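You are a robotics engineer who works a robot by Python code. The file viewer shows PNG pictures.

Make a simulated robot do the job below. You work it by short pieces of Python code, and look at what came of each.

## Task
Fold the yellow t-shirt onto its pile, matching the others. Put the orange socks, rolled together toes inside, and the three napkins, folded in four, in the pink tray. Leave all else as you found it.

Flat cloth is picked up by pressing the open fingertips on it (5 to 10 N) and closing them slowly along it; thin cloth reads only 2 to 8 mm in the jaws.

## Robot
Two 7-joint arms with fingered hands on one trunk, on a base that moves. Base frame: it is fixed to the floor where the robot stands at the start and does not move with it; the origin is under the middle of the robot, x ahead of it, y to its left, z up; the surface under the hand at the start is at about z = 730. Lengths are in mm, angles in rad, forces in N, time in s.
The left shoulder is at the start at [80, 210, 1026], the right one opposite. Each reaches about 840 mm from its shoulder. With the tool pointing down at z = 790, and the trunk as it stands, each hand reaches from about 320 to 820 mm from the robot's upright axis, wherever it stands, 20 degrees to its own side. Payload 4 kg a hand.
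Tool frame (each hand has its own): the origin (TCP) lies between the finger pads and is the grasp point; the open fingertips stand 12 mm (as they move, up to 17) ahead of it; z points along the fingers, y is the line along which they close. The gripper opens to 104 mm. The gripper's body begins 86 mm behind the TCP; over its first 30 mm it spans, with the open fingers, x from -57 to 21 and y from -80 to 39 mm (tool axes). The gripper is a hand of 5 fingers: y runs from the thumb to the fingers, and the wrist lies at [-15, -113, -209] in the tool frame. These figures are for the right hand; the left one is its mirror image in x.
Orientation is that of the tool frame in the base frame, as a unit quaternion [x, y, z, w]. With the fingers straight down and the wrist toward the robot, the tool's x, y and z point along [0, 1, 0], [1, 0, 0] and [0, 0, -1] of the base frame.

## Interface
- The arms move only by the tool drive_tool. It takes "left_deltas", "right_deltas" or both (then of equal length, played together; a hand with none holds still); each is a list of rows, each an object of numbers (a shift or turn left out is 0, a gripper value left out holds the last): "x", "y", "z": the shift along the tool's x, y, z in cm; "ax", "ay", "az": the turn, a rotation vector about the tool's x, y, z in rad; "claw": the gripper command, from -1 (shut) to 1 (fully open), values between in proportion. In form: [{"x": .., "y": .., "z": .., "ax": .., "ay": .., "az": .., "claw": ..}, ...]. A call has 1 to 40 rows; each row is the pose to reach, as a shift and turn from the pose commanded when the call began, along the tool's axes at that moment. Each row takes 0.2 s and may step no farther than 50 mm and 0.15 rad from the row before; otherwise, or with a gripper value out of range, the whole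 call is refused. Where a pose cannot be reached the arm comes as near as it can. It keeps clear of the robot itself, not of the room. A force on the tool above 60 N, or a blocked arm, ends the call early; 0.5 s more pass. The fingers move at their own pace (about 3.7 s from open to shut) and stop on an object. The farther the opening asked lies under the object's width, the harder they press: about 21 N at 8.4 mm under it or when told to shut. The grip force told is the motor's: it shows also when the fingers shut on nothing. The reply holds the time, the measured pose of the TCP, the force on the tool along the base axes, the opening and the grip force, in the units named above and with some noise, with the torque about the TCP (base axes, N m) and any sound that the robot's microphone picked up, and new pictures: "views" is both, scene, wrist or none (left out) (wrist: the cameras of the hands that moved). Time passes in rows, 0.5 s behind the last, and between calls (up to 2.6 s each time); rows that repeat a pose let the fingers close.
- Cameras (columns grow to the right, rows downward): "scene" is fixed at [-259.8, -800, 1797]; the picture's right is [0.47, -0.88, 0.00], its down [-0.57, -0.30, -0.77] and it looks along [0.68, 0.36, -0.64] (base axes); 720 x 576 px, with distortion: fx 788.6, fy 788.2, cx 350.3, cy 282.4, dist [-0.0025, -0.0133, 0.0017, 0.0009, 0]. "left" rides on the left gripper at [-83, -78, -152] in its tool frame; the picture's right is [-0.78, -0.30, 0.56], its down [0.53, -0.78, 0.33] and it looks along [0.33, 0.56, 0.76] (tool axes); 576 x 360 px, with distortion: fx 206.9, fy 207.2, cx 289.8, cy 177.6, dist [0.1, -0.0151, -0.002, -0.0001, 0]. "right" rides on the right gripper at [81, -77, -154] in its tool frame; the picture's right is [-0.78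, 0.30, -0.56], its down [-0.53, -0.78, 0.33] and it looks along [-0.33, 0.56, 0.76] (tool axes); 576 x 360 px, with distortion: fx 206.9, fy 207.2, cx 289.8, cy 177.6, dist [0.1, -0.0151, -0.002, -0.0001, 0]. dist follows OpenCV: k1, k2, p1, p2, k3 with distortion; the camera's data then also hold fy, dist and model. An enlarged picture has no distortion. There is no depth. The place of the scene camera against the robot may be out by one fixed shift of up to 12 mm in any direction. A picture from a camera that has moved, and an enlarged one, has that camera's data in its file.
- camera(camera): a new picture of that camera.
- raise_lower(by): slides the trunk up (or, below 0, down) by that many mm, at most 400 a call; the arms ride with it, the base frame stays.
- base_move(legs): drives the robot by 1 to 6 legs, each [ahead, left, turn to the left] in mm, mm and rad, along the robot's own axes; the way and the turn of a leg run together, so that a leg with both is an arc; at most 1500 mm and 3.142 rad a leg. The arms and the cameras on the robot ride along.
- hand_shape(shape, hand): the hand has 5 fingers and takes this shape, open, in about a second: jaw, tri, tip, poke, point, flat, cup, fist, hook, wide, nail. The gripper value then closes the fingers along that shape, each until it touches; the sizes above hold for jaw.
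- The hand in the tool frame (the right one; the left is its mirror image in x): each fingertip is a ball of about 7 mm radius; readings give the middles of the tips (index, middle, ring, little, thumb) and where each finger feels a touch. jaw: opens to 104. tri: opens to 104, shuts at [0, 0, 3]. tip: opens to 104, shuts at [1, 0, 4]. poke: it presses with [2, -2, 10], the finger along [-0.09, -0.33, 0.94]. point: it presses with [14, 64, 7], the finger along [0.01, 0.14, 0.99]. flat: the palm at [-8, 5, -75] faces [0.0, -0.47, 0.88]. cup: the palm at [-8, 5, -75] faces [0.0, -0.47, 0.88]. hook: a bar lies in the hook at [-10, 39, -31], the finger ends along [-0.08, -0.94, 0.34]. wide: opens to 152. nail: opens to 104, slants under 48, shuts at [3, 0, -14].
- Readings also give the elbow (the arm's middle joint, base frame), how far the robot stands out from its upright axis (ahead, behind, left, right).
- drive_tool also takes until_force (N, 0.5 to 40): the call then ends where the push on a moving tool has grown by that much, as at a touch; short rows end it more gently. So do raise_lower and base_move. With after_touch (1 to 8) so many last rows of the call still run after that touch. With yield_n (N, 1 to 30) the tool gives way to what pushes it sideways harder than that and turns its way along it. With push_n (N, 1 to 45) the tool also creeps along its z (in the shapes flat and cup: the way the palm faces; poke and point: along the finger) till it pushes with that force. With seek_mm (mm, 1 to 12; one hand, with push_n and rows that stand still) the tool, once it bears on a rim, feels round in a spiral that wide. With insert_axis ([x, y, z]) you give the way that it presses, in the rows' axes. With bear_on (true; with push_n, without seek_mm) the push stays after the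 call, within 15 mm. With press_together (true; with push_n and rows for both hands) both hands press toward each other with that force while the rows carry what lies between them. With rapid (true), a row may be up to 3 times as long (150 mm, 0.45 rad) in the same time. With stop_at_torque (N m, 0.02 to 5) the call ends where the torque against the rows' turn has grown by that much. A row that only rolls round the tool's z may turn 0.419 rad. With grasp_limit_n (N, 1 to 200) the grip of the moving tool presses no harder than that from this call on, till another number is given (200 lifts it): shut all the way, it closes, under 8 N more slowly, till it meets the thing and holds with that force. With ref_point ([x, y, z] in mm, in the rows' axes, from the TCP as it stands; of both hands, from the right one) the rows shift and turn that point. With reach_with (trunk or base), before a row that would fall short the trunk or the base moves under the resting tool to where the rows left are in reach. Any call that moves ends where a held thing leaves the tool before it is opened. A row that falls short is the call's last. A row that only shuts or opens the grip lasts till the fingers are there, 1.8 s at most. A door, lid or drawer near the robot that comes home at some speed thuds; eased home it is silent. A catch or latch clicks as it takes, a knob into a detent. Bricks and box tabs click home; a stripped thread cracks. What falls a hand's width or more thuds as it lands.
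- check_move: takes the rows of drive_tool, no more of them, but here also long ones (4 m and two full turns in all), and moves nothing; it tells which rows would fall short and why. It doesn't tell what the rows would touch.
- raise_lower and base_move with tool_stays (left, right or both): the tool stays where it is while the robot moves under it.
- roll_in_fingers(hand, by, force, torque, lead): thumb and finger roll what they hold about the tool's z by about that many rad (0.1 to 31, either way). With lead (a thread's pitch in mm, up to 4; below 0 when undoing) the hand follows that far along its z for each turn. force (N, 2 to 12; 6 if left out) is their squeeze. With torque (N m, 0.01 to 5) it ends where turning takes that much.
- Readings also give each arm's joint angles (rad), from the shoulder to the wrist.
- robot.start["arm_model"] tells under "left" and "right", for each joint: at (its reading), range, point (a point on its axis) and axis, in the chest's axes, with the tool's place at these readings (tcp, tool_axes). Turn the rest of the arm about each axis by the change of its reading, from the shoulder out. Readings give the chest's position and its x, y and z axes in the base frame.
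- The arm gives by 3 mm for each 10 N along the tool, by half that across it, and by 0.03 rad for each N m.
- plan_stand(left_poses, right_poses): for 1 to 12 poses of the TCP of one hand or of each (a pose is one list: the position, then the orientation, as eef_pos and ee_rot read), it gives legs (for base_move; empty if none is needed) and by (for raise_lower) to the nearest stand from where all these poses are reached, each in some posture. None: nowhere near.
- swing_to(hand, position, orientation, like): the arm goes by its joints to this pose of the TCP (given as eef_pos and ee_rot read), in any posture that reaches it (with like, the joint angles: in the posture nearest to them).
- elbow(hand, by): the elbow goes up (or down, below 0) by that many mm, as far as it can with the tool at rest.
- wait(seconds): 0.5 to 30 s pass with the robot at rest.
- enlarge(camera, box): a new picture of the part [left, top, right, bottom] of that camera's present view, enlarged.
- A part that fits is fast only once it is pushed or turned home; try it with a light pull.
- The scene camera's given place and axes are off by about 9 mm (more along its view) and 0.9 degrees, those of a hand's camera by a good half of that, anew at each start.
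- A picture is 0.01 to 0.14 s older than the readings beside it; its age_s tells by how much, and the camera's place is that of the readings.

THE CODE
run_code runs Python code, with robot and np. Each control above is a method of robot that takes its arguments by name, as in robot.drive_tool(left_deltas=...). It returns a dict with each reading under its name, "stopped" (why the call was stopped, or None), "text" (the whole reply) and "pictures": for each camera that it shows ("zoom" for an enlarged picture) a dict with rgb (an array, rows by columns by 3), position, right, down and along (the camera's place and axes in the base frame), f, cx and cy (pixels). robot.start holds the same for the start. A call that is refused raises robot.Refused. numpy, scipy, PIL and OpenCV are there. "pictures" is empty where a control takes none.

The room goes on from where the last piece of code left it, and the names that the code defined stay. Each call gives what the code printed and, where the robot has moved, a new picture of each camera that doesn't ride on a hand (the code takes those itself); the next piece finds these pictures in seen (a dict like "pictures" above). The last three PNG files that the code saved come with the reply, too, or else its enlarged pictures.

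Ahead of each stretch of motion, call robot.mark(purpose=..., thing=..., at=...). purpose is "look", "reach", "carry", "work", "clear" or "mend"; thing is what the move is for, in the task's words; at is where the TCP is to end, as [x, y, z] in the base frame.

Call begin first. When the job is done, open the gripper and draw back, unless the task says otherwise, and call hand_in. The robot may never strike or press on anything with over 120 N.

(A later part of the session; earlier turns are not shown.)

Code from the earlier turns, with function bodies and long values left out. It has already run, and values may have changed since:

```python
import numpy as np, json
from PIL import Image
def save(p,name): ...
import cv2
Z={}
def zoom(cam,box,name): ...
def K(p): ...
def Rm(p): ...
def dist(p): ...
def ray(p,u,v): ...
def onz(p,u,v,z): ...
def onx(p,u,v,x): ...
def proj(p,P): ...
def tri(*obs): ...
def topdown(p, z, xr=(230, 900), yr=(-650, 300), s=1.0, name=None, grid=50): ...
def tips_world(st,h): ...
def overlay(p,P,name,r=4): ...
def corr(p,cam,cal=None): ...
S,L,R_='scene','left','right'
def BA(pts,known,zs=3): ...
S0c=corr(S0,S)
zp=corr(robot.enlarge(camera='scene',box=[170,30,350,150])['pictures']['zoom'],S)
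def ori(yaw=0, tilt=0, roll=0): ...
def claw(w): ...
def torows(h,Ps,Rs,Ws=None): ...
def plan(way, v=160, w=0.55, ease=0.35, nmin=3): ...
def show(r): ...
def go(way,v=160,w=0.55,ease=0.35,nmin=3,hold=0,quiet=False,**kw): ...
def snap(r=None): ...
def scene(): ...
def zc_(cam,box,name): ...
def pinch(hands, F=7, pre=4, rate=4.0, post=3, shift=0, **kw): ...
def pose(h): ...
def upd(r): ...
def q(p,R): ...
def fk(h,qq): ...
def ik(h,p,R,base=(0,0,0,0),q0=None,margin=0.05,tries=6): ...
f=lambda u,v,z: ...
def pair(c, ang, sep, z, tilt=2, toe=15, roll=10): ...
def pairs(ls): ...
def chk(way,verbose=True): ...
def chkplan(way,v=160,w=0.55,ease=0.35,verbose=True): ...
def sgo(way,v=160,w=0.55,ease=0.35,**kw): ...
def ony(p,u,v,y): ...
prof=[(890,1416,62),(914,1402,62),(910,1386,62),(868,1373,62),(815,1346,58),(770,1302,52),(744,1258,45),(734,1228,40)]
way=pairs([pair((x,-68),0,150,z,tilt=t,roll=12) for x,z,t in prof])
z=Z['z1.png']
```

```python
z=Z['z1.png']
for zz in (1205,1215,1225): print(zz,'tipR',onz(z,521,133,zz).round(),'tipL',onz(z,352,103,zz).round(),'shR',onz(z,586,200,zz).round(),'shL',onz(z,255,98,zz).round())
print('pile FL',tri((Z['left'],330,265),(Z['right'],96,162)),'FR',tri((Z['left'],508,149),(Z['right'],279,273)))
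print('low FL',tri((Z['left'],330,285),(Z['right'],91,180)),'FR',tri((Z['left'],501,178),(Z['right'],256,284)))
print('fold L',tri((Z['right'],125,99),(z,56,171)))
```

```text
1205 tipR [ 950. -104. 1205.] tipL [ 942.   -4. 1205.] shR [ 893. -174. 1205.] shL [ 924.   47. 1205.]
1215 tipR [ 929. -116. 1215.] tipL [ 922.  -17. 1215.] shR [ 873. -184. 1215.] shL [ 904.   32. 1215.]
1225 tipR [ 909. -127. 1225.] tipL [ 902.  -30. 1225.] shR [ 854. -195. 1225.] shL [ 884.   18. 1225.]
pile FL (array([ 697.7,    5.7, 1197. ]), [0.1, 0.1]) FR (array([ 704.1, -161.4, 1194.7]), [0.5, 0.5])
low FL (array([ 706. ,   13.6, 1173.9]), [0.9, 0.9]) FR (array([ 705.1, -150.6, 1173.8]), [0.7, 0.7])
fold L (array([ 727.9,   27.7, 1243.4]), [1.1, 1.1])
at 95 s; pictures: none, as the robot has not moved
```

```python
def addw(way,ws):
    return {h:[(p,R,w) for (p,R),w in zip(wp,ws)] for h,wp in way.items()}
robot.mark(purpose='carry',thing='yellow t-shirt, lay it on its pile',at=[721,-144,1221])
r=sgo(pairs([pair((721,-69),0,150,1221,tilt=42,roll=12)]),v=40,quiet=True)
robot.mark(purpose='clear',thing='yellow t-shirt',at=[660,-165,1300])
way=addw(pairs([pair((720,-69),0,150,1224,tilt=42,roll=12),pair((716,-69),0,152,1228,tilt=42,roll=12),pair((684,-69),0,165,1256,tilt=36,roll=12),pair((670,-69),0,200,1300,tilt=20,roll=10)]),[18,40,48,52])
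r=sgo(way,v=80)
snap(); zc_('scene',[170,10,380,170],'z1.png');
```

```text
t=100.8 stopped=None
 left p=[669.8, 31.0, 1299.1] F=[-0.9, -1.3, -0.3] w=50.8 f=0.0 elbow=[405.0, -139.0, 1356.0]
 right p=[670.3, -168.3, 1299.3] F=[-0.7, 0.0, -0.1] w=50.6 f=0.0 elbow=[420.0, -503.0, 1294.0]
at 101 s; pictures: scene, l.png, r.png, z1.png
```

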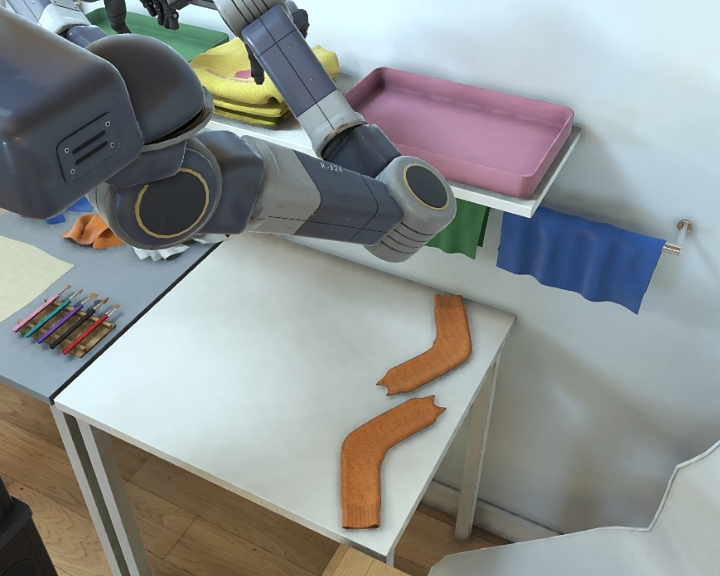

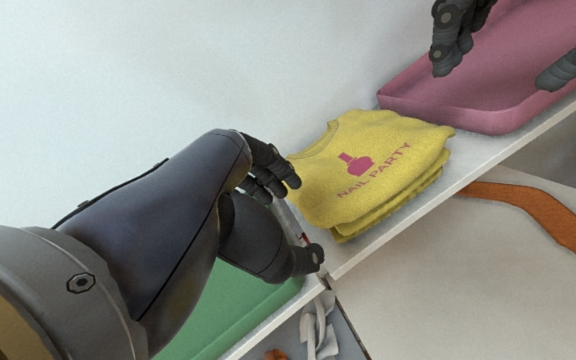

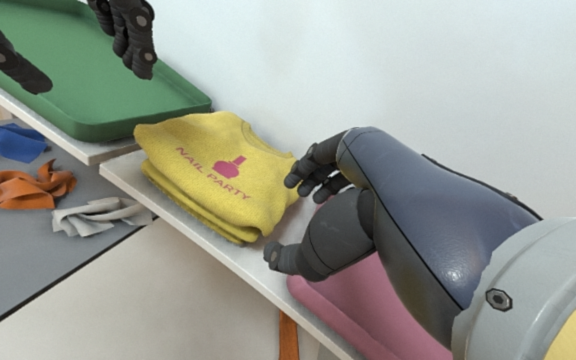

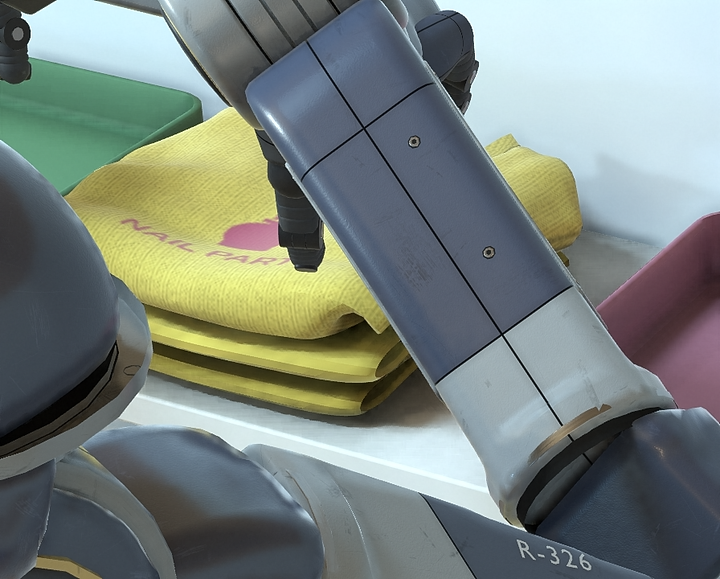

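```python
zc_('left',[270,90,480,260],'z2.png');zc_('right',[110,95,320,265],'z3.png')
a=topdown(Z['z2.png'],1215,xr=(660,960),yr=(-220,80),s=1.6); b=topdown(Z['z3.png'],1215,xr=(660,960),yr=(-220,80),s=1.6)
Image.fromarray(np.hstack([a,b])).save('a.png')
```

```text
at 101 s; pictures: z2.png, z3.png, a.png
```

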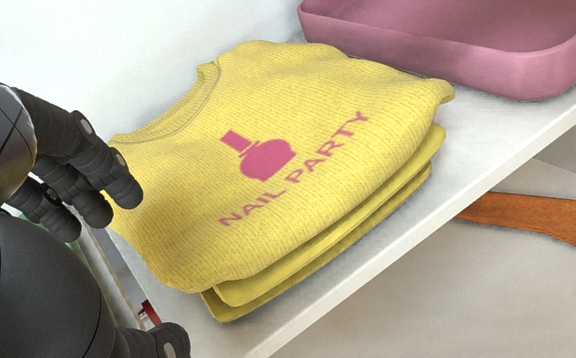

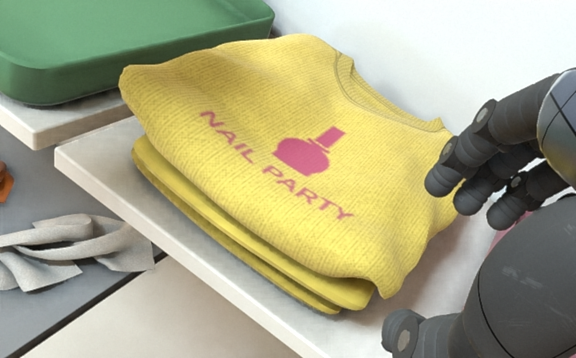

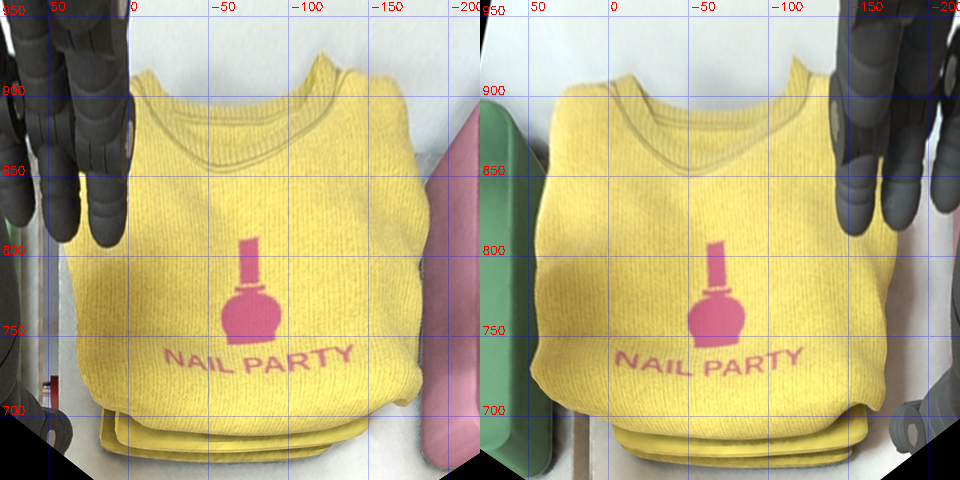

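```python
a,b=Z['z2.png'],Z['z3.png']; print(a['position'],b['position'])
print('cap',tri((a,226,134),(b,338,130)),'N',tri((a,226,227),(b,201,122)),'Y',tri((a,368,113),(b,355,215)),'tipR',tri((a,196,68),(b,440,118)),'bottle',tri((a,275,170),(b,298,168)))
def edges(p,z0):
    im=topdown(p,z0,xr=(660,960),yr=(-240,100),s=2,grid=0); hsv=cv2.cvtColor(im,cv2.COLOR_RGB2HSV)
    m=(hsv[...,0]>18)&(hsv[...,0]<36)&(hsv[...,1]>90); out={}
    for x in range(700,930,15):
        c=np.where(m[int((960-x)*2)])[0]
        if len(c): out[x]=(100-c.min()/2,100-c.max()/2)
    return out
ea,eb=edges(a,1230),edges(b,1230); ca,cb=a['position'],b['position']
for x in ea:
    if x in eb:
        s_='%d '%x
        for k in (0,1):
            s=(cb[1]-ca[1])/((ea[x][k]-ca[1])-(eb[x][k]-cb[1])); s_+=' | %.0f %.0f -> y %.0f z %.0f x %.0f'%(ea[x][k],eb[x][k],ca[1]+s*(ea[x][k]-ca[1]),ca[2]+s*(1230-ca[2]),ca[0]+s*(x-ca[0]))
        print(s_)
zz=Z['z1.png']
for h in (1205,1215,1225): print(h,onz(zz,583,225,h).round(),onz(zz,380,332,h).round(),onz(zz,65,196,h).round())
print('cornerR',tri((a,452,98),(b,386,298),(zz,380,332)),'cornerL',tri((b,121,77),(zz,66,196)))
```

```text
[ 536.9600232    18.67119126 1426.49787038] [ 530.60097322 -151.74970415 1423.92446959]
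cap (array([ 794.7,  -70.8, 1225.5]), [1.0, 1.0]) N (array([ 716.5,  -19.7, 1229.8]), [2.1, 2.1]) Y (array([ 719.1, -125.6, 1236.9]), [1.7, 1.7]) tipR (array([ 923.8, -117.2, 1215.2]), [0.0, 0.0]) bottle (array([ 746.6,  -73.1, 1215.4]), [0.1, 0.1])
700  | 22 25 -> y 22 z 1233 x 698 | -165 -172 -> y -172 z 1222 x 706
715  | 30 35 -> y 29 z 1236 x 709 | -167 -171 -> y -171 z 1225 x 719
730  | 32 30 -> y 32 z 1229 x 731 | -166 -173 -> y -174 z 1222 x 738
745  | 31 32 -> y 31 z 1231 x 744 | -168 -172 -> y -172 z 1225 x 750
760  | 32 33 -> y 32 z 1231 x 759 | -169 -172 -> y -173 z 1226 x 765
775  | 36 32 -> y 36 z 1225 x 781 | -168 -177 -> y -178 z 1218 x 789
790  | 39 32 -> y 40 z 1222 x 800 | -171 -179 -> y -180 z 1220 x 802
805  | 30 30 -> y 30 z 1230 x 805 | -173 -170 -> y -170 z 1233 x 801
820  | 58 28 -> y 67 z 1187 x 882 | -169 -170 -> y -170 z 1229 x 822
835  | 60 25 -> y 70 z 1180 x 911 | -164 -170 -> y -171 z 1223 x 846
850  | -1 21 -> y 1 z 1252 x 814 | -160 -140 -> y -142 z 1251 x 817
865  | -2 18 -> y 0 z 1251 x 830 | -160 -139 -> y -140 z 1251 x 830
880  | 2 -14 -> y 0 z 1210 x 916 | -153 -140 -> y -140 z 1244 x 855
1205 [ 866. -186. 1205.] [ 722. -156. 1205.] [ 776.   63. 1205.]
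1215 [ 847. -196. 1215.] [ 706. -167. 1215.] [ 758.   49. 1215.]
1225 [ 828. -207. 1225.] [ 689. -178. 1225.] [ 741.   34. 1225.]
cornerR (array([ 703.5, -169.3, 1217.2]), [1.2, 0.6, 0.7]) cornerL (array([ 678.3,   -9.5, 1261. ]), [7.6, 7.6])
at 101 s; pictures: none, as the robot has not moved
```

```python
print('green rim BR',tri((b,270,10),(zp,229,67)),'pink rim FL',tri((a,516,54),(zp,592,405)),'pink rim BL',tri((a,299,6),(S0c,380,68)))
print('green rim', [onz(b,u,v,1197).round() for u,v in ((60,72),(150,47),(250,18))])
print('pink rim',[onz(a,u,v,1197).round() for u,v in ((320,17),(400,33),(490,51))])
```

```text
green rim BR (array([ 939.8,   98.2, 1188.6]), [0.6, 0.6]) pink rim FL (array([ 713.3, -230.4, 1200.4]), [2.0, 2.0]) pink rim BL (array([ 917.4, -237.3, 1202.6]), [1.9, 1.9])
green rim [array([ 707.,   74., 1197.]), array([ 773.,   77., 1197.]), array([ 889.,   84., 1197.])]
pink rim [array([ 890., -236., 1197.]), array([ 802., -235., 1197.]), array([ 733., -235., 1197.])]
at 101 s; pictures: none, as the robot has not moved
```

```python
Lo=ori(2,0,12); Ro=ori(-2,0,0)
w1={'left':[((760,50,1305),ori(0,5,12),85),((803,57,1270),Lo,100),((805,56,1213),Lo,100)],'right':[((760,-192,1305),ori(0,5,-3),85),((803,-202,1270),Ro,100),((805,-202,1214),Ro,100)]}
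robot.mark(purpose='reach',thing='yellow t-shirt, its sides on the pile',at=[805,-202,1214])
r=sgo(w1,v=120)
robot.mark(purpose='work',thing='yellow t-shirt, square it to the pile',at=[805,-173,1212])
r=sgo({'left':[((805,24,1212),Lo)],'right':[((805,-173,1212),Ro)]},v=30)
snap(); zc_('scene',[170,10,380,170],'z1.png');
```

```text
t=104.5 stopped=None
 left p=[805.4, 56.6, 1212.6] F=[1.0, -0.1, -0.4] w=99.4 f=0.1 elbow=[452.0, -71.0, 1357.0]
 right p=[804.5, -201.9, 1214.0] F=[-0.5, 1.1, -0.8] w=97.9 f=0.2 elbow=[475.0, -414.0, 1349.0]
t=106.6 stopped=None
 left p=[805.3, 25.1, 1212.9] F=[0.8, 2.2, -0.1] w=99.0 f=0.0 elbow=[443.0, -87.0, 1354.0]
 right p=[804.9, -173.1, 1212.7] F=[-1.0, 0.1, -0.2] w=96.1 f=0.1 elbow=[480.0, -391.0, 1353.0]
at 107 s; pictures: scene, l.png, r.png, z1.png
```

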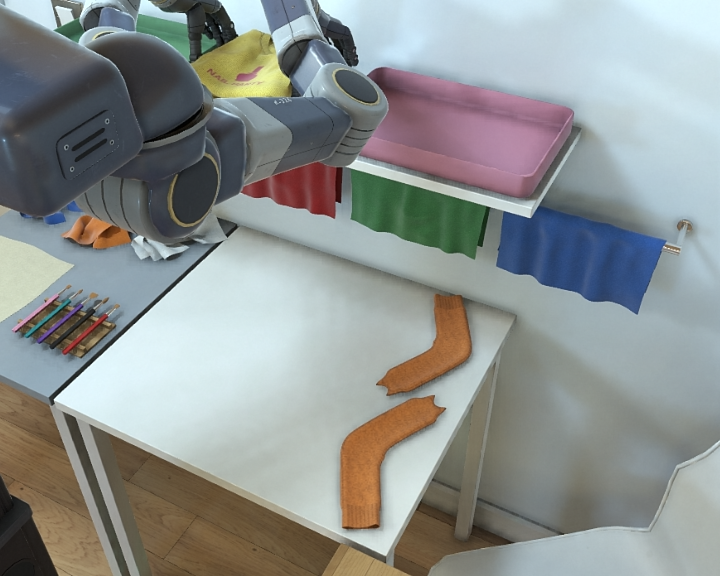

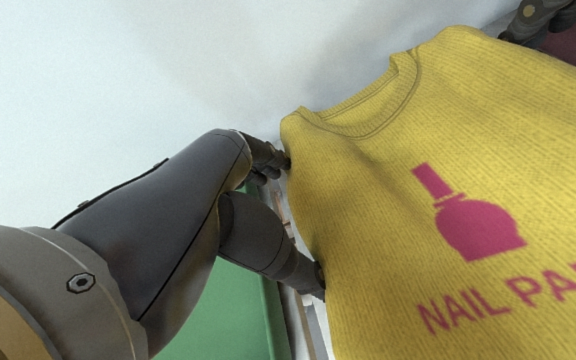

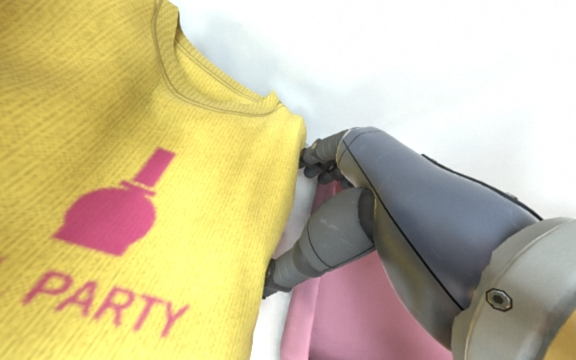

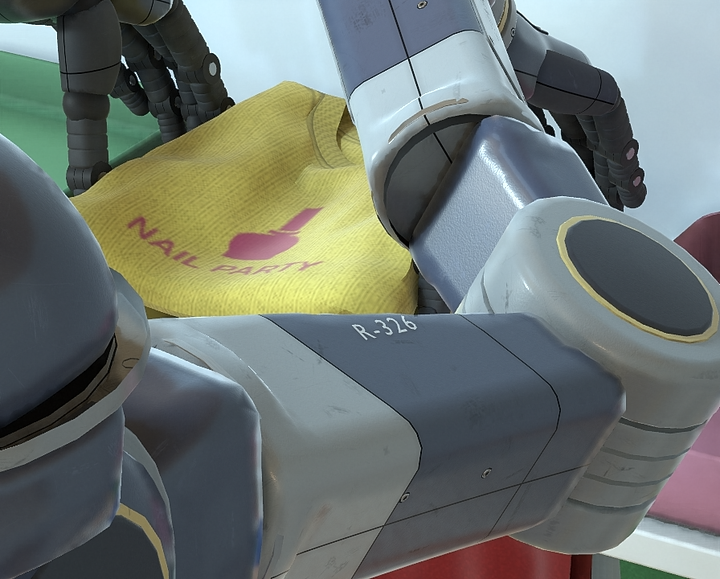

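```python
robot.mark(purpose='clear',thing='yellow t-shirt',at=[640,-200,1300])
r=sgo({'left':[((805,50,1218),Lo),((795,56,1275),Lo,90),((730,50,1305),ori(-5,8,10),80),((630,40,1300),ori(-15,20,10),70)],'right':[((805,-197,1220),Ro),((795,-202,1275),Ro,90),((730,-195,1305),ori(5,8,-6),80),((630,-180,1300),ori(15,20,-10),70)]},v=130)
snap(); zc_('scene',[170,10,380,170],'z1.png');
```

```text
t=109.7 stopped=None
 left p=[629.2, 38.9, 1298.3] F=[-0.7, 0.6, -0.2] w=71.7 f=0.0 elbow=[403.0, -143.0, 1357.0]
 right p=[630.7, -180.9, 1300.4] F=[-0.6, -1.4, 0.6] w=71.7 f=0.0 elbow=[406.0, -517.0, 1287.0]
at 110 s; pictures: scene, l.png, r.png, z1.png
```

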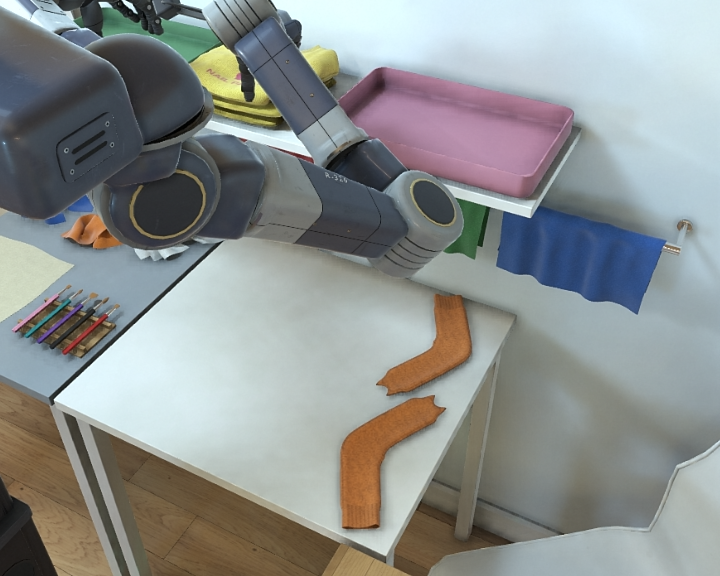

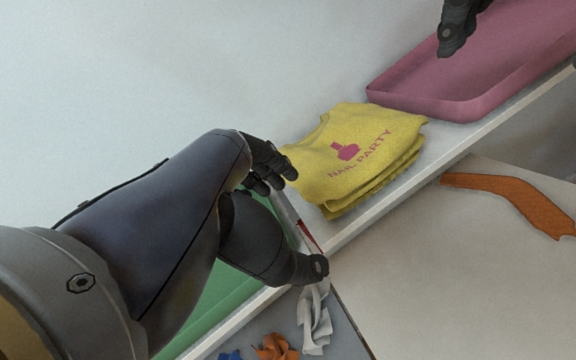

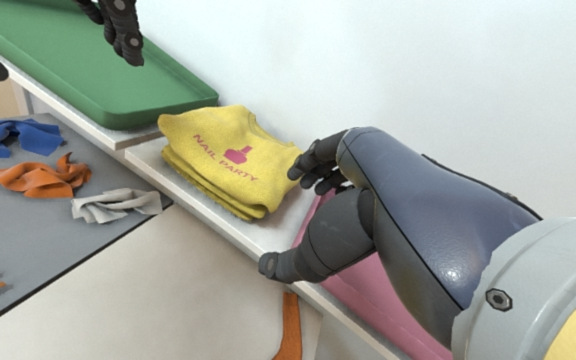

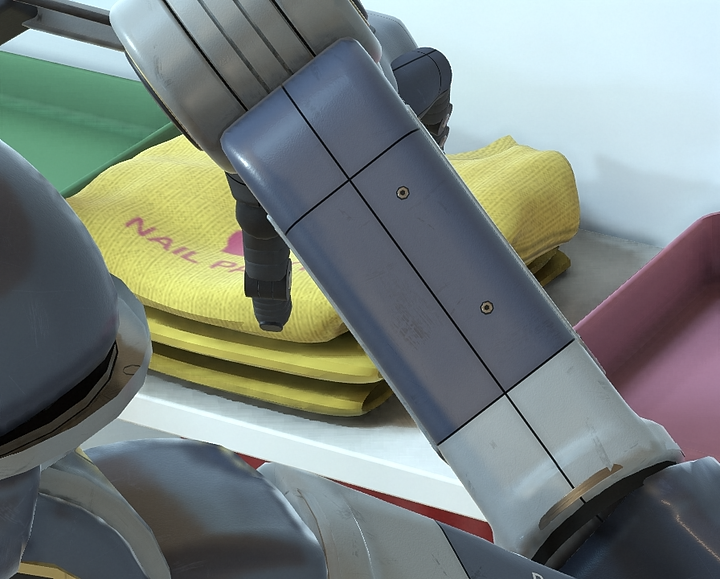

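```python
a=zc_('left',[265,85,445,230],'z2.png');b=zc_('right',[140,90,320,235],'z3.png')
def outline(a,b,z0=1225):
    ea,eb=edges(a,z0),edges(b,z0); ca,cb=a['position'],b['position']
    for x in ea:
        if x in eb:
            s_='%d '%x
            for k in (0,1):
                s=(cb[1]-ca[1])/((ea[x][k]-ca[1])-(eb[x][k]-cb[1])); s_+=' | %.0f %.0f -> y %.0f z %.0f x %.0f'%(ea[x][k],eb[x][k],ca[1]+s*(ea[x][k]-ca[1]),ca[2]+s*(z0-ca[2]),ca[0]+s*(x-ca[0]))
            print(s_)
outline(a,b)
Image.fromarray(np.hstack([topdown(p,1225,xr=(660,960),yr=(-220,80),s=1.6) for p in(a,b)])).save('a.png')
```

```text
700  | 18 22 -> y 18 z 1230 x 695 | -168 -173 -> y -173 z 1219 x 706
715  | 24 34 -> y 24 z 1235 x 704 | -172 -173 -> y -173 z 1223 x 717
730  | 26 35 -> y 26 z 1234 x 719 | -170 -172 -> y -172 z 1222 x 733
745  | 24 30 -> y 24 z 1231 x 737 | -170 -171 -> y -171 z 1224 x 746
760  | 27 31 -> y 27 z 1229 x 755 | -171 -173 -> y -173 z 1223 x 763
775  | 30 32 -> y 30 z 1226 x 774 | -170 -176 -> y -176 z 1219 x 783
790  | 34 32 -> y 34 z 1223 x 793 | -172 -178 -> y -178 z 1218 x 800
805  | 34 32 -> y 34 z 1222 x 809 | -174 -177 -> y -177 z 1222 x 810
820  | 5 28 -> y 7 z 1247 x 785 | -174 -151 -> y -152 z 1246 x 786
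835  | 4 26 -> y 6 z 1245 x 801 | -171 -150 -> y -152 z 1244 x 802
850  | 70 20 -> y 86 z 1152 x 978 | -168 -149 -> y -150 z 1244 x 817
865  | 4 18 -> y 6 z 1239 x 840 | -164 -220 -> y -244 z 1142 x 1017
880  | 6 16 -> y 7 z 1235 x 860 | -164 -150 -> y -151 z 1238 x 855
895  | 86 12 -> y 122 z 1101 x 1140 | -158 -151 -> y -151 z 1232 x 881
at 110 s; pictures: z2.png, z3.png, a.png
```

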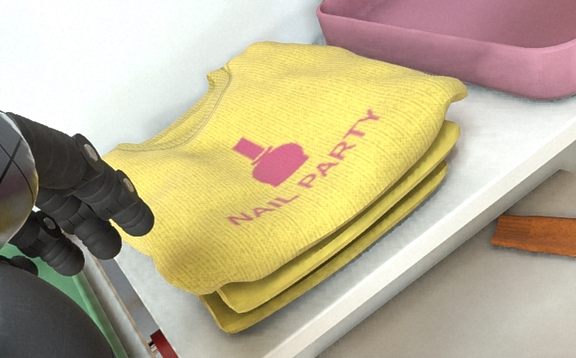

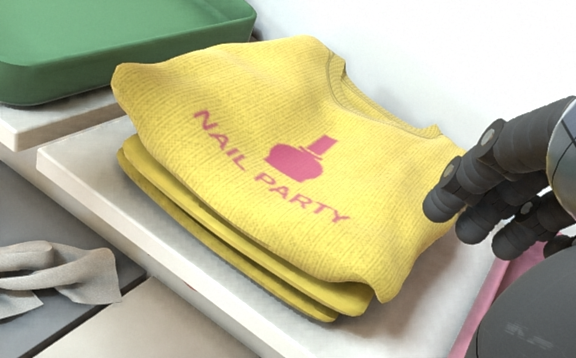

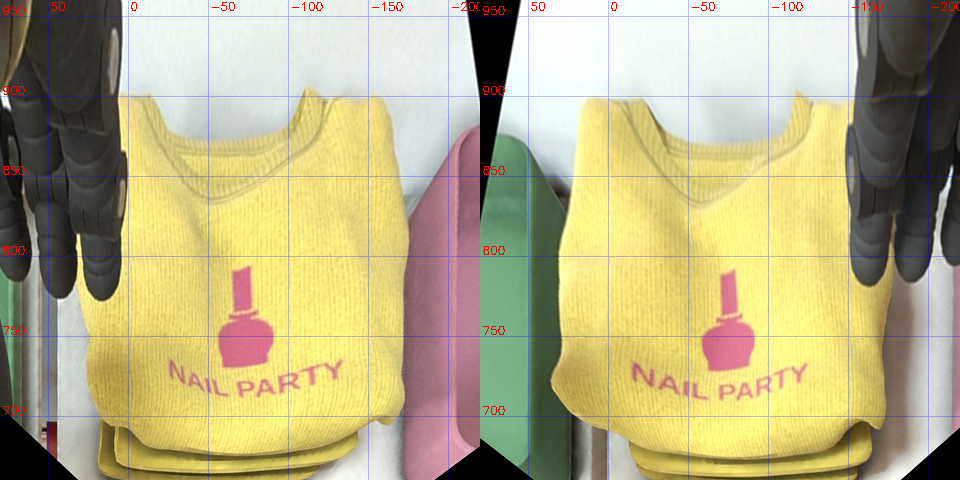

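```python
zA=zc_('scene',[320,285,500,540],'z1.png')
im=topdown(scene(),738,xr=(330,960),yr=(-560,-320),s=1.4,name='a.png')
bs=(112,-154,0)
for tz in (40,80,120):
    print(tz,[ (yw,ik('right',(668,-402,748),ori(yw),bs+(tz,),q0=[0.3,1.3,-1.1,0.7,1.7,-1.7,-1.4])) for yw in (115,135)])
    print('   hang',ik('right',(390,-480,1070),ori(-45,30),bs+(tz,)),'end',ik('right',(628,-476,760),ori(-45,0),bs+(tz,)))
```

```text
40 [(115, (np.float64(0.0), array([ 0.5 ,  1.26, -1.15,  0.55,  1.65, -1.78, -1.97]), array([ 429., -514.,  965.]))), (135, (np.float64(0.0), array([ 0.32,  1.34, -1.21,  0.27,  1.61, -1.92, -2.37]), array([ 460., -471.,  989.])))]
   hang (np.float64(5.5), array([ 1.82,  2.09, -0.33,  2.52,  1.71, -1.93,  1.64]), array([ 118., -622., 1197.])) end (np.float64(0.0), array([ 0.94,  0.78, -1.19,  1.71,  0.17, -1.68,  1.09]), array([ 297., -540.,  847.]))
80 [(115, (np.float64(0.0), array([ 0.46,  1.21, -1.17,  0.46,  1.63, -1.73, -2.05]), array([ 431., -503.,  993.]))), (135, (np.float64(0.0), array([ 0.24,  1.3 , -1.22,  0.09,  1.59, -1.86, -2.49]), array([ 466., -447., 1019.])))]
   hang (np.float64(29.5), array([ 1.68,  2.11, -0.53,  2.52,  1.66, -1.95,  1.74]), array([ 152., -625., 1246.])) end (np.float64(0.0), array([ 0.97,  0.69, -1.23,  1.66,  0.09, -1.58,  1.09]), array([ 280., -526.,  870.]))
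120 [(115, (np.float64(0.0), array([ 0.4 ,  1.18, -1.17,  0.3 ,  1.63, -1.67, -2.16]), array([ 437., -485., 1024.]))), (135, (np.float64(7.0), array([ 0.24,  1.26, -1.61,  0.08,  1.96, -1.76, -2.53]), array([ 464., -448., 1054.])))]
   hang (np.float64(50.4), array([ 1.51,  2.11, -0.82,  2.52,  1.55, -1.96,  1.86]), array([ 193., -626., 1289.])) end (np.float64(0.0), array([ 0.99,  0.61, -1.26,  1.59,  0.01, -1.47,  1.09]), array([ 266., -512.,  896.]))
at 110 s; pictures: z1.png, a.png
```

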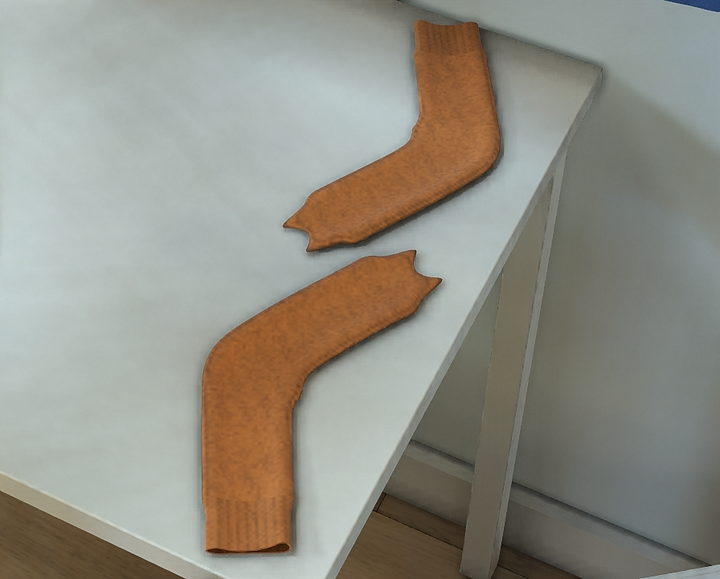

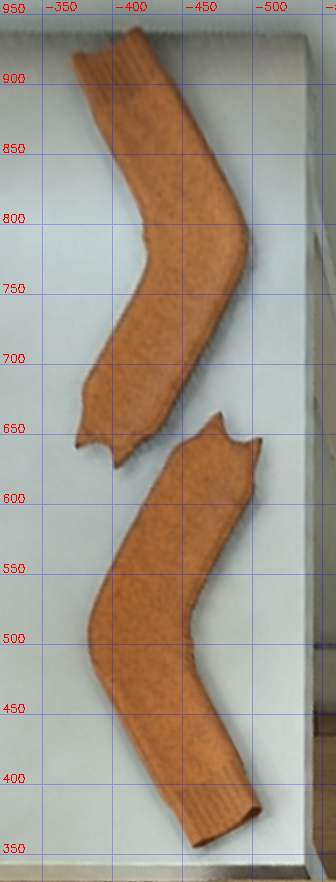

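```python
robot.mark(purpose='reach',thing='orange socks, toe of the near sock',at=[608,-468,752])
r=sgo({'left':[((520,60,1270),ori(-15,10,0),54)],'right':[((570,-330,1260),ori(-5,10,0),54)]},v=180,quiet=True)
r=upd(robot.raise_lower(by=-320)); show(r)
r=sgo({'right':[((598,-455,830),ori(-24),52),((608,-468,757),ori(-26),52)]},v=170)
snap(); zc_('scene',[310,330,490,540],'z1.png');
```

```text
t=116.3 stopped=None
 left p=[520.2, 59.6, 951.3] F=[0.6, -0.1, -1.0] w=53.5 f=0.1 elbow=[373.0, -174.0, 1052.0]
 right p=[569.1, -328.9, 941.0] F=[0.3, 1.4, 0.2] w=53.9 f=0.0 elbow=[350.0, -571.0, 962.0]
t=119.3 stopped=None
 left p=[520.3, 59.4, 950.7] F=[-0.1, 0.0, -0.8] w=53.5 f=0.0 elbow=[373.0, -174.0, 1052.0]
 right p=[608.0, -468.8, 756.1] F=[-1.0, 1.6, -0.6] w=52.6 f=0.0 elbow=[238.0, -564.0, 889.0]
at 119 s; pictures: scene, l.png, r.png, z1.png
```

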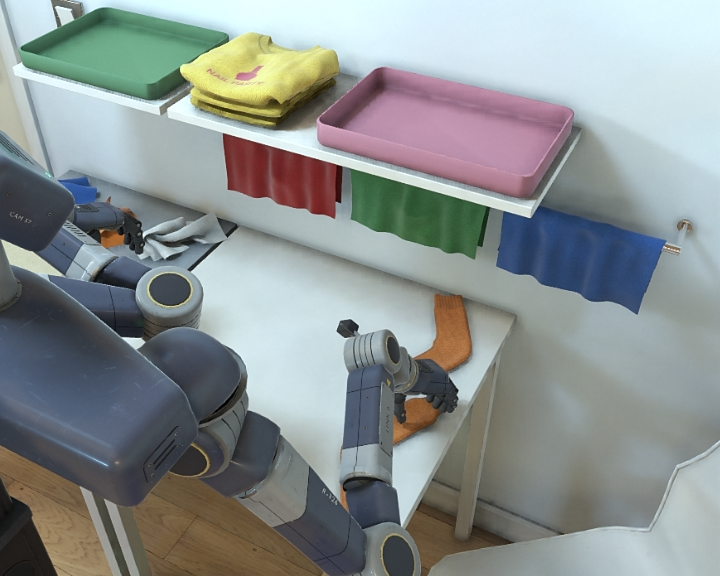

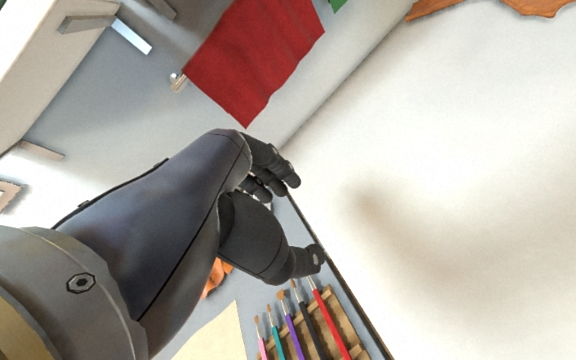

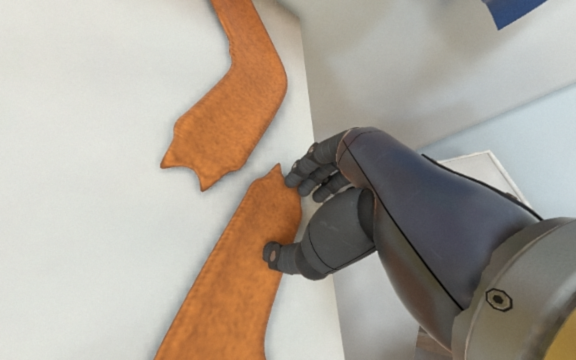

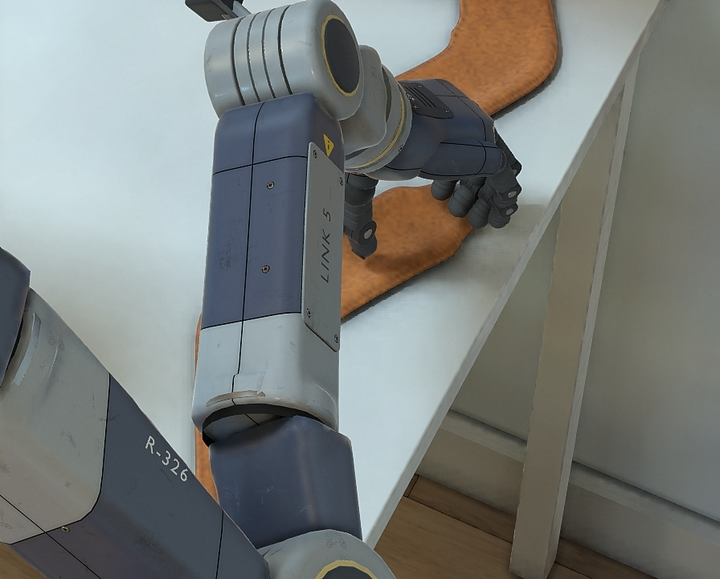

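```python
zc_('scene',[170,15,360,150],'z2.png')
r=pinch(['right'],F=6,pre=5); print(r['right_fingertips'])
zc_('right',[180,100,380,320],'z3.png'); zc_('scene',[370,360,480,450],'z1.png');
```

```text
t=126.2 stopped=None
 left p=[520.0, 59.7, 950.7] F=[-0.9, 0.1, 0.2] w=53.5 f=0.1 elbow=[373.0, -174.0, 1052.0]
 right p=[607.9, -468.8, 742.4] F=[-0.9, 0.7, 7.1] w=6.6 f=21.1 elbow=[235.0, -558.0, 882.0]
[[6.2, 10.8, 3.7], [-11.5, 9.2, 2.9], [-27.2, 6.6, 0.3], [-42.5, 9.2, -12.2], [0.8, -3.3, 0.4]]
at 126 s; pictures: scene, z2.png, z3.png, z1.png
```

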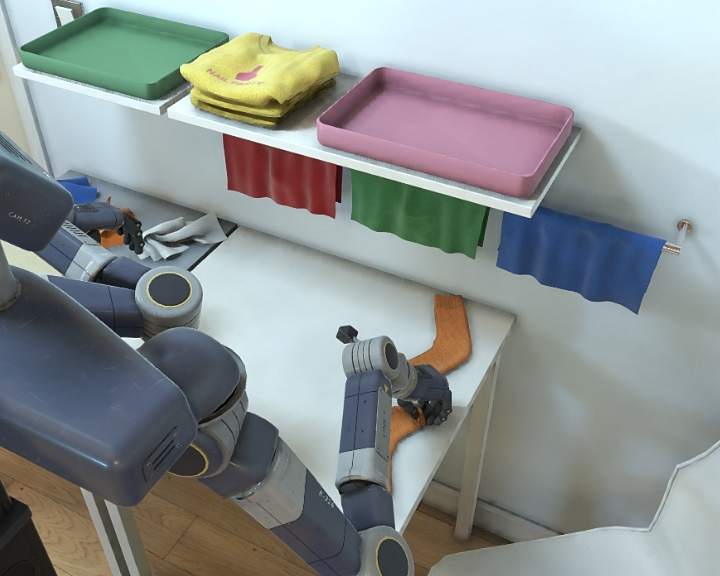

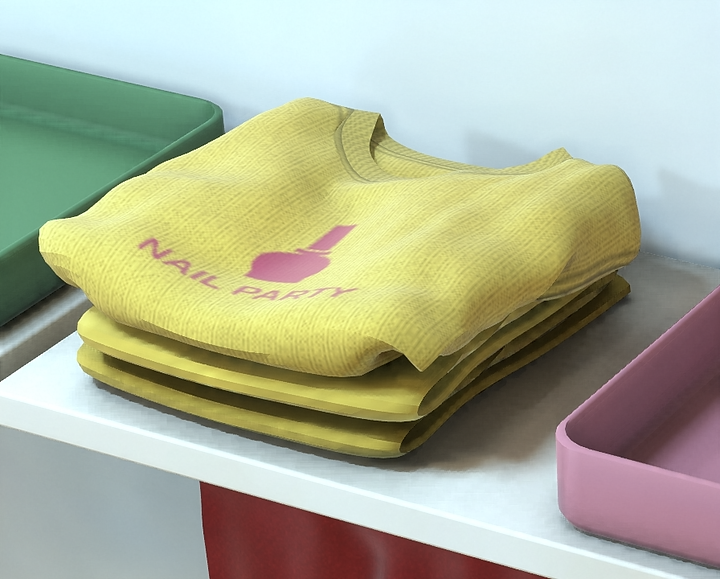

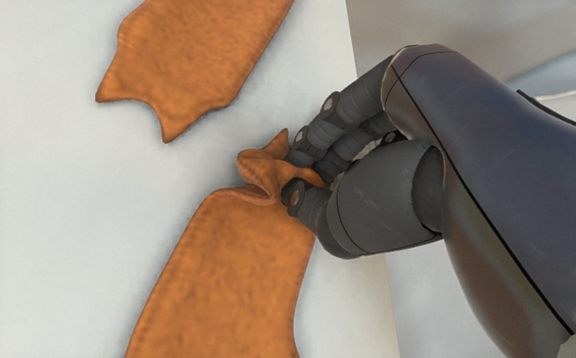

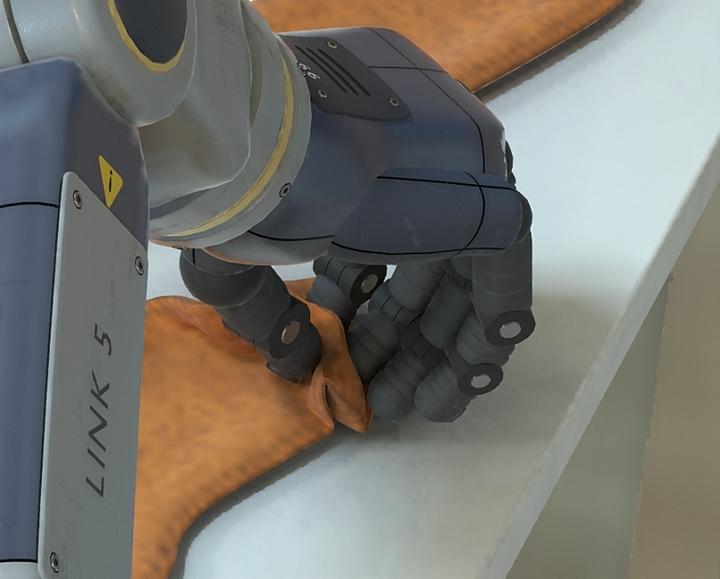

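```python
robot.mark(purpose='carry',thing='orange socks, near sock to the middle of the table',at=[540,-370,1048])
r=sgo({'right':[((590,-462,810),ori(-22,5)),((545,-430,940),ori(5,15)),((540,-370,1048),ori(45,25))]},v=140,ease=0.5,hold=3)
snap(); zc_('scene',[230,170,480,470],'z1.png');
```

```text
t=130.6 stopped=None
 left p=[520.3, 59.4, 950.6] F=[-0.3, -0.7, 0.5] w=53.5 f=0.0 elbow=[372.0, -174.0, 1052.0]
 right p=[540.8, -369.4, 1048.7] F=[-0.8, -0.2, 0.0] w=3.1 f=21.2 elbow=[238.0, -628.0, 976.0]
at 131 s; pictures: scene, l.png, r.png, z1.png
```

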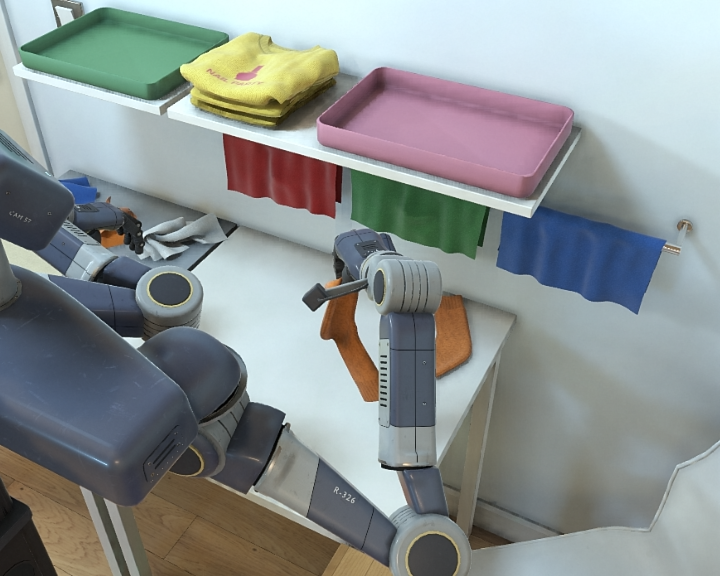

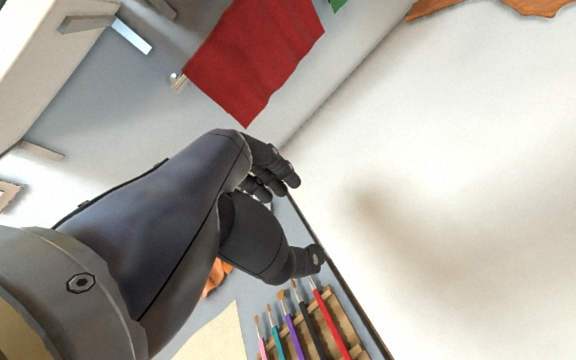

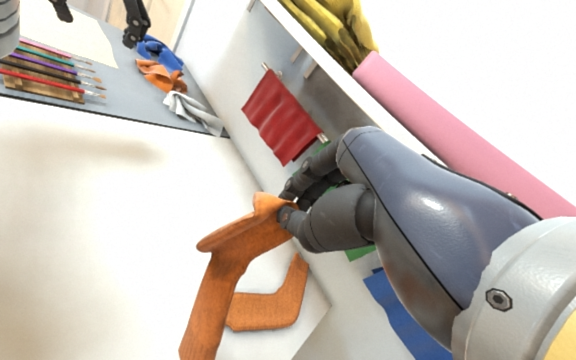

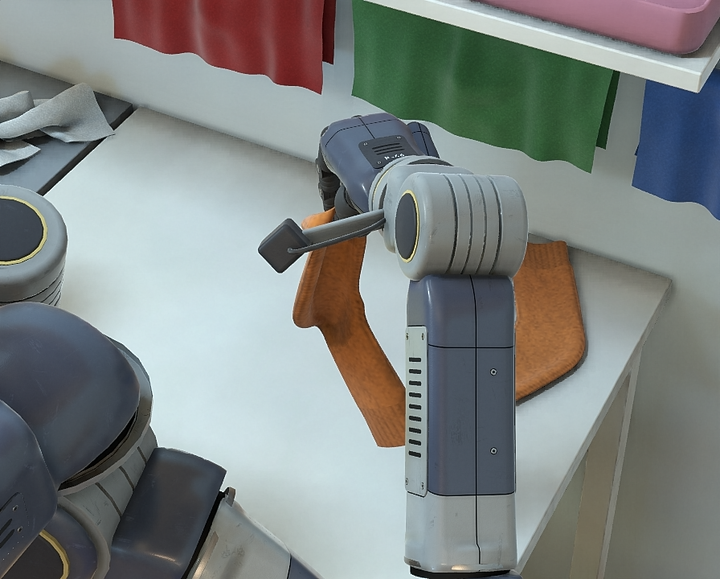

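```python
z=zc_('scene',[230,170,480,470],'z1.png'); rc=corr(robot.camera(camera='right')['pictures']['right'],R_); save(rc,'r.png')
print('heel',tri((z,296,323),(rc,197,247)))
print('cuff corner',tri((z,379,446),(rc,180,358)))
for zz in (735,760,790): print(onz(z,379,446,zz).round())
```

```text
heel (array([ 517.6, -337.3,  942.7]), [0.7, 0.7])
cuff corner (array([ 518.8, -414.1,  835.7]), [1.2, 1.2])
[ 598. -374.  735.]
[ 578. -384.  760.]
[ 554. -396.  790.]
at 131 s; pictures: z1.png, r.png
```

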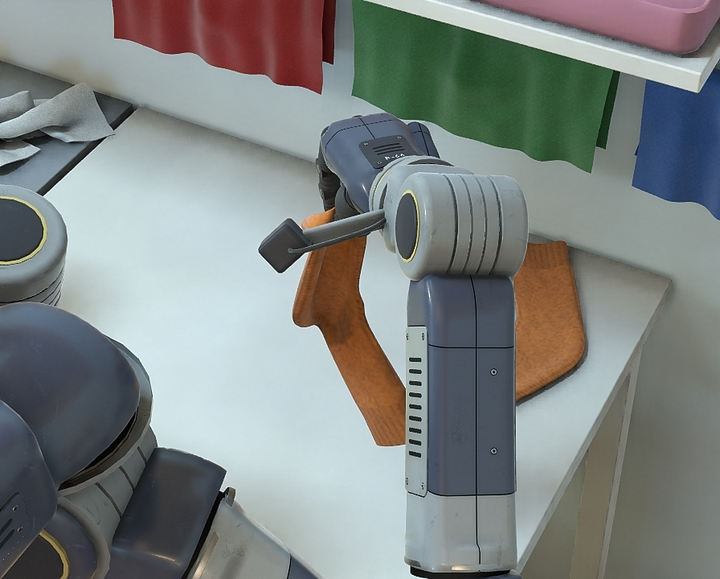

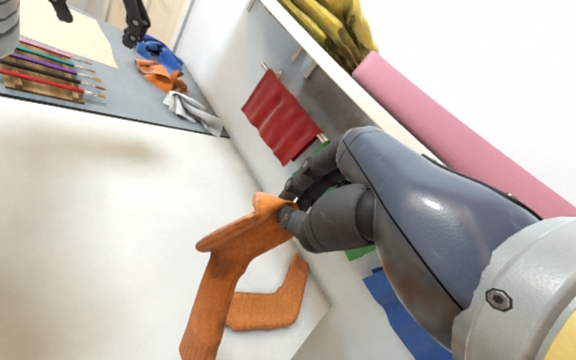

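```python
robot.mark(purpose='carry',thing='orange socks, near sock to the middle of the table',at=[612,-150,752])
r=sgo({'right':[((540,-335,960),ori(48,15)),((545,-300,925),ori(50,10)),((563,-240,870),ori(50,5)),((590,-190,805),ori(47,0)),((612,-150,752),ori(45,-5))]},v=110,quiet=True)
robot.mark(purpose='clear',thing='orange socks',at=[560,-170,880])
r=sgo({'right':[((617,-145,754),ori(45,-5),20),((623,-139,760),ori(45,-5),46),((615,-145,810),ori(42,0),56),((560,-170,880),ori(30,5),60)]},v=130)
snap(); topdown(scene(),738,xr=(340,800),yr=(-560,0),s=1.3,name='a.png');
```

```text
t=139.3 stopped=None
 left p=[520.5, 59.9, 950.4] F=[0.7, -0.4, 1.0] w=53.5 f=0.1 elbow=[372.0, -175.0, 1052.0]
 right p=[559.7, -170.4, 880.3] F=[-0.5, -0.2, 0.5] w=59.0 f=0.0 elbow=[399.0, -518.0, 957.0]
at 139 s; pictures: scene, l.png, r.png, a.png
```

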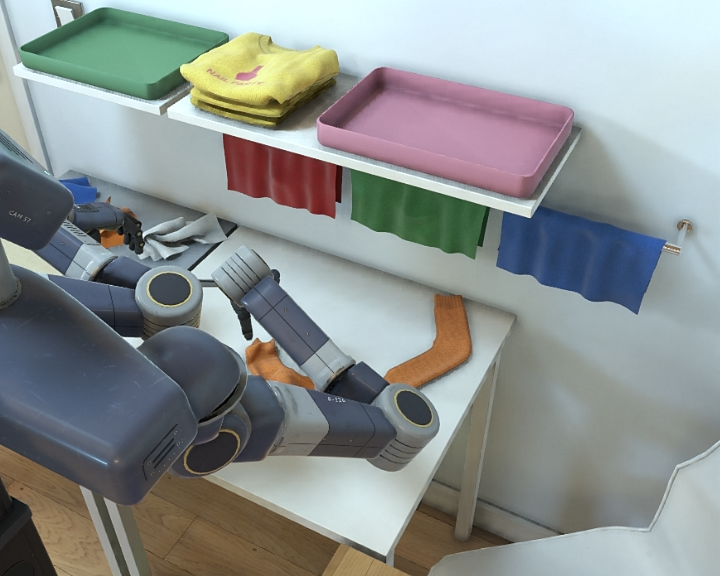

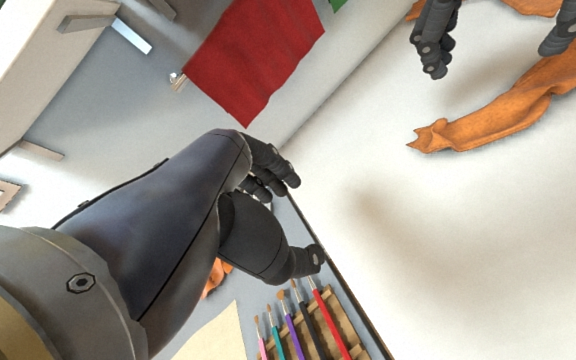

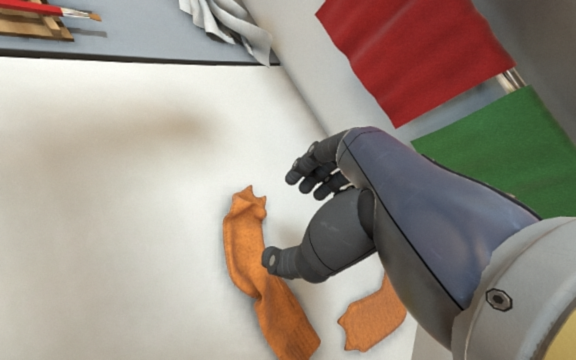

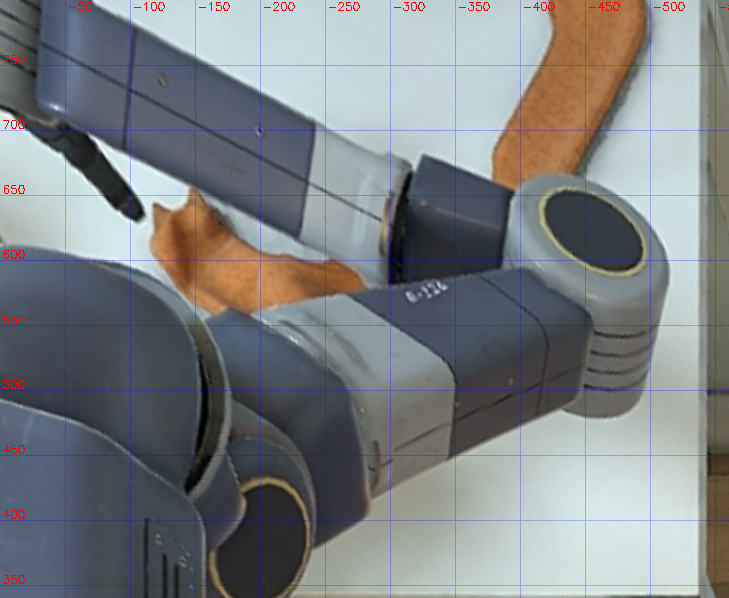

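```python
zc_('right',[190,170,420,360],'z1.png'); zc_('left',[390,0,576,170],'z2.png')
Image.fromarray(np.hstack([topdown(Z[k],738,xr=(480,720),yr=(-440,-80),s=1.5) for k in('right','left')])).save('a.png')
```

```text
at 139 s; pictures: z1.png, z2.png, a.png
```

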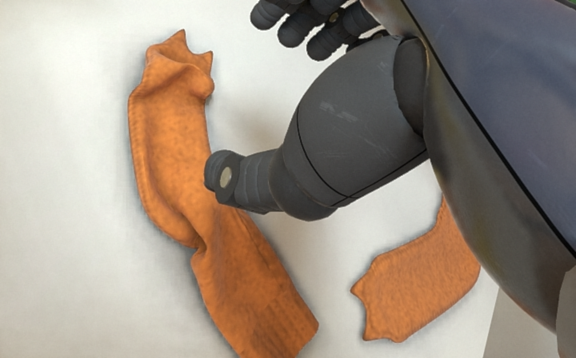

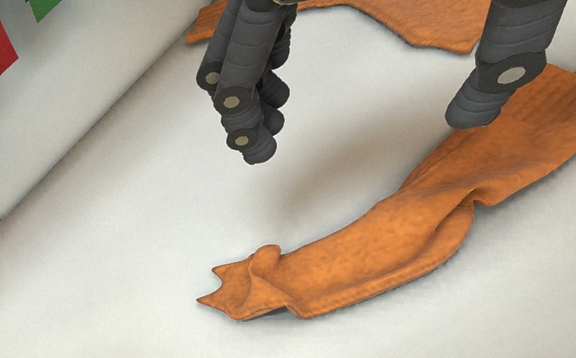

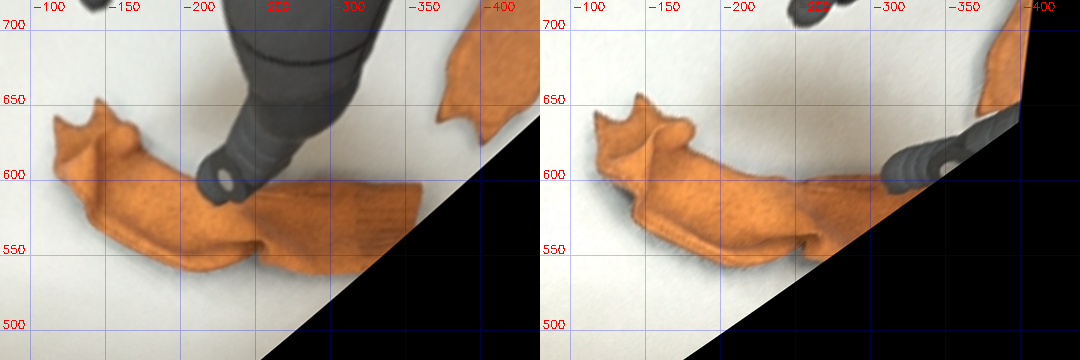

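```python
pA=np.array([668,-408.])
way={'right':[((610,-300,870),ori(75,3),50),((660,-395,815),ori(118,0),42),((pA[0],pA[1],757),ori(125),40)]}
ok=chk({'right':way['right']+[((pA[0],pA[1],740),ori(125)),((630,-390,800),ori(112,5)),((570,-360,900),ori(75,15)),((555,-325,985),ori(50,20))]})
if ok:
    robot.mark(purpose='reach',thing='orange socks, toe of the far sock',at=[668,-408,757])
    r=sgo(way,v=160,w=0.65); print(r['right_joint angles'])
    snap()
```

```text
OK
t=143.1 stopped=None
 left p=[520.2, 59.4, 950.6] F=[-0.3, -0.2, -1.0] w=53.5 f=0.1 elbow=[372.0, -174.0, 1052.0]
 right p=[668.0, -408.3, 756.8] F=[1.4, 1.0, 0.2] w=40.5 f=0.0 elbow=[445.0, -489.0, 1012.0]
[0.396, 1.276, -1.244, 0.335, 1.672, -1.806, -2.238]
at 143 s; pictures: scene, l.png, r.png
```

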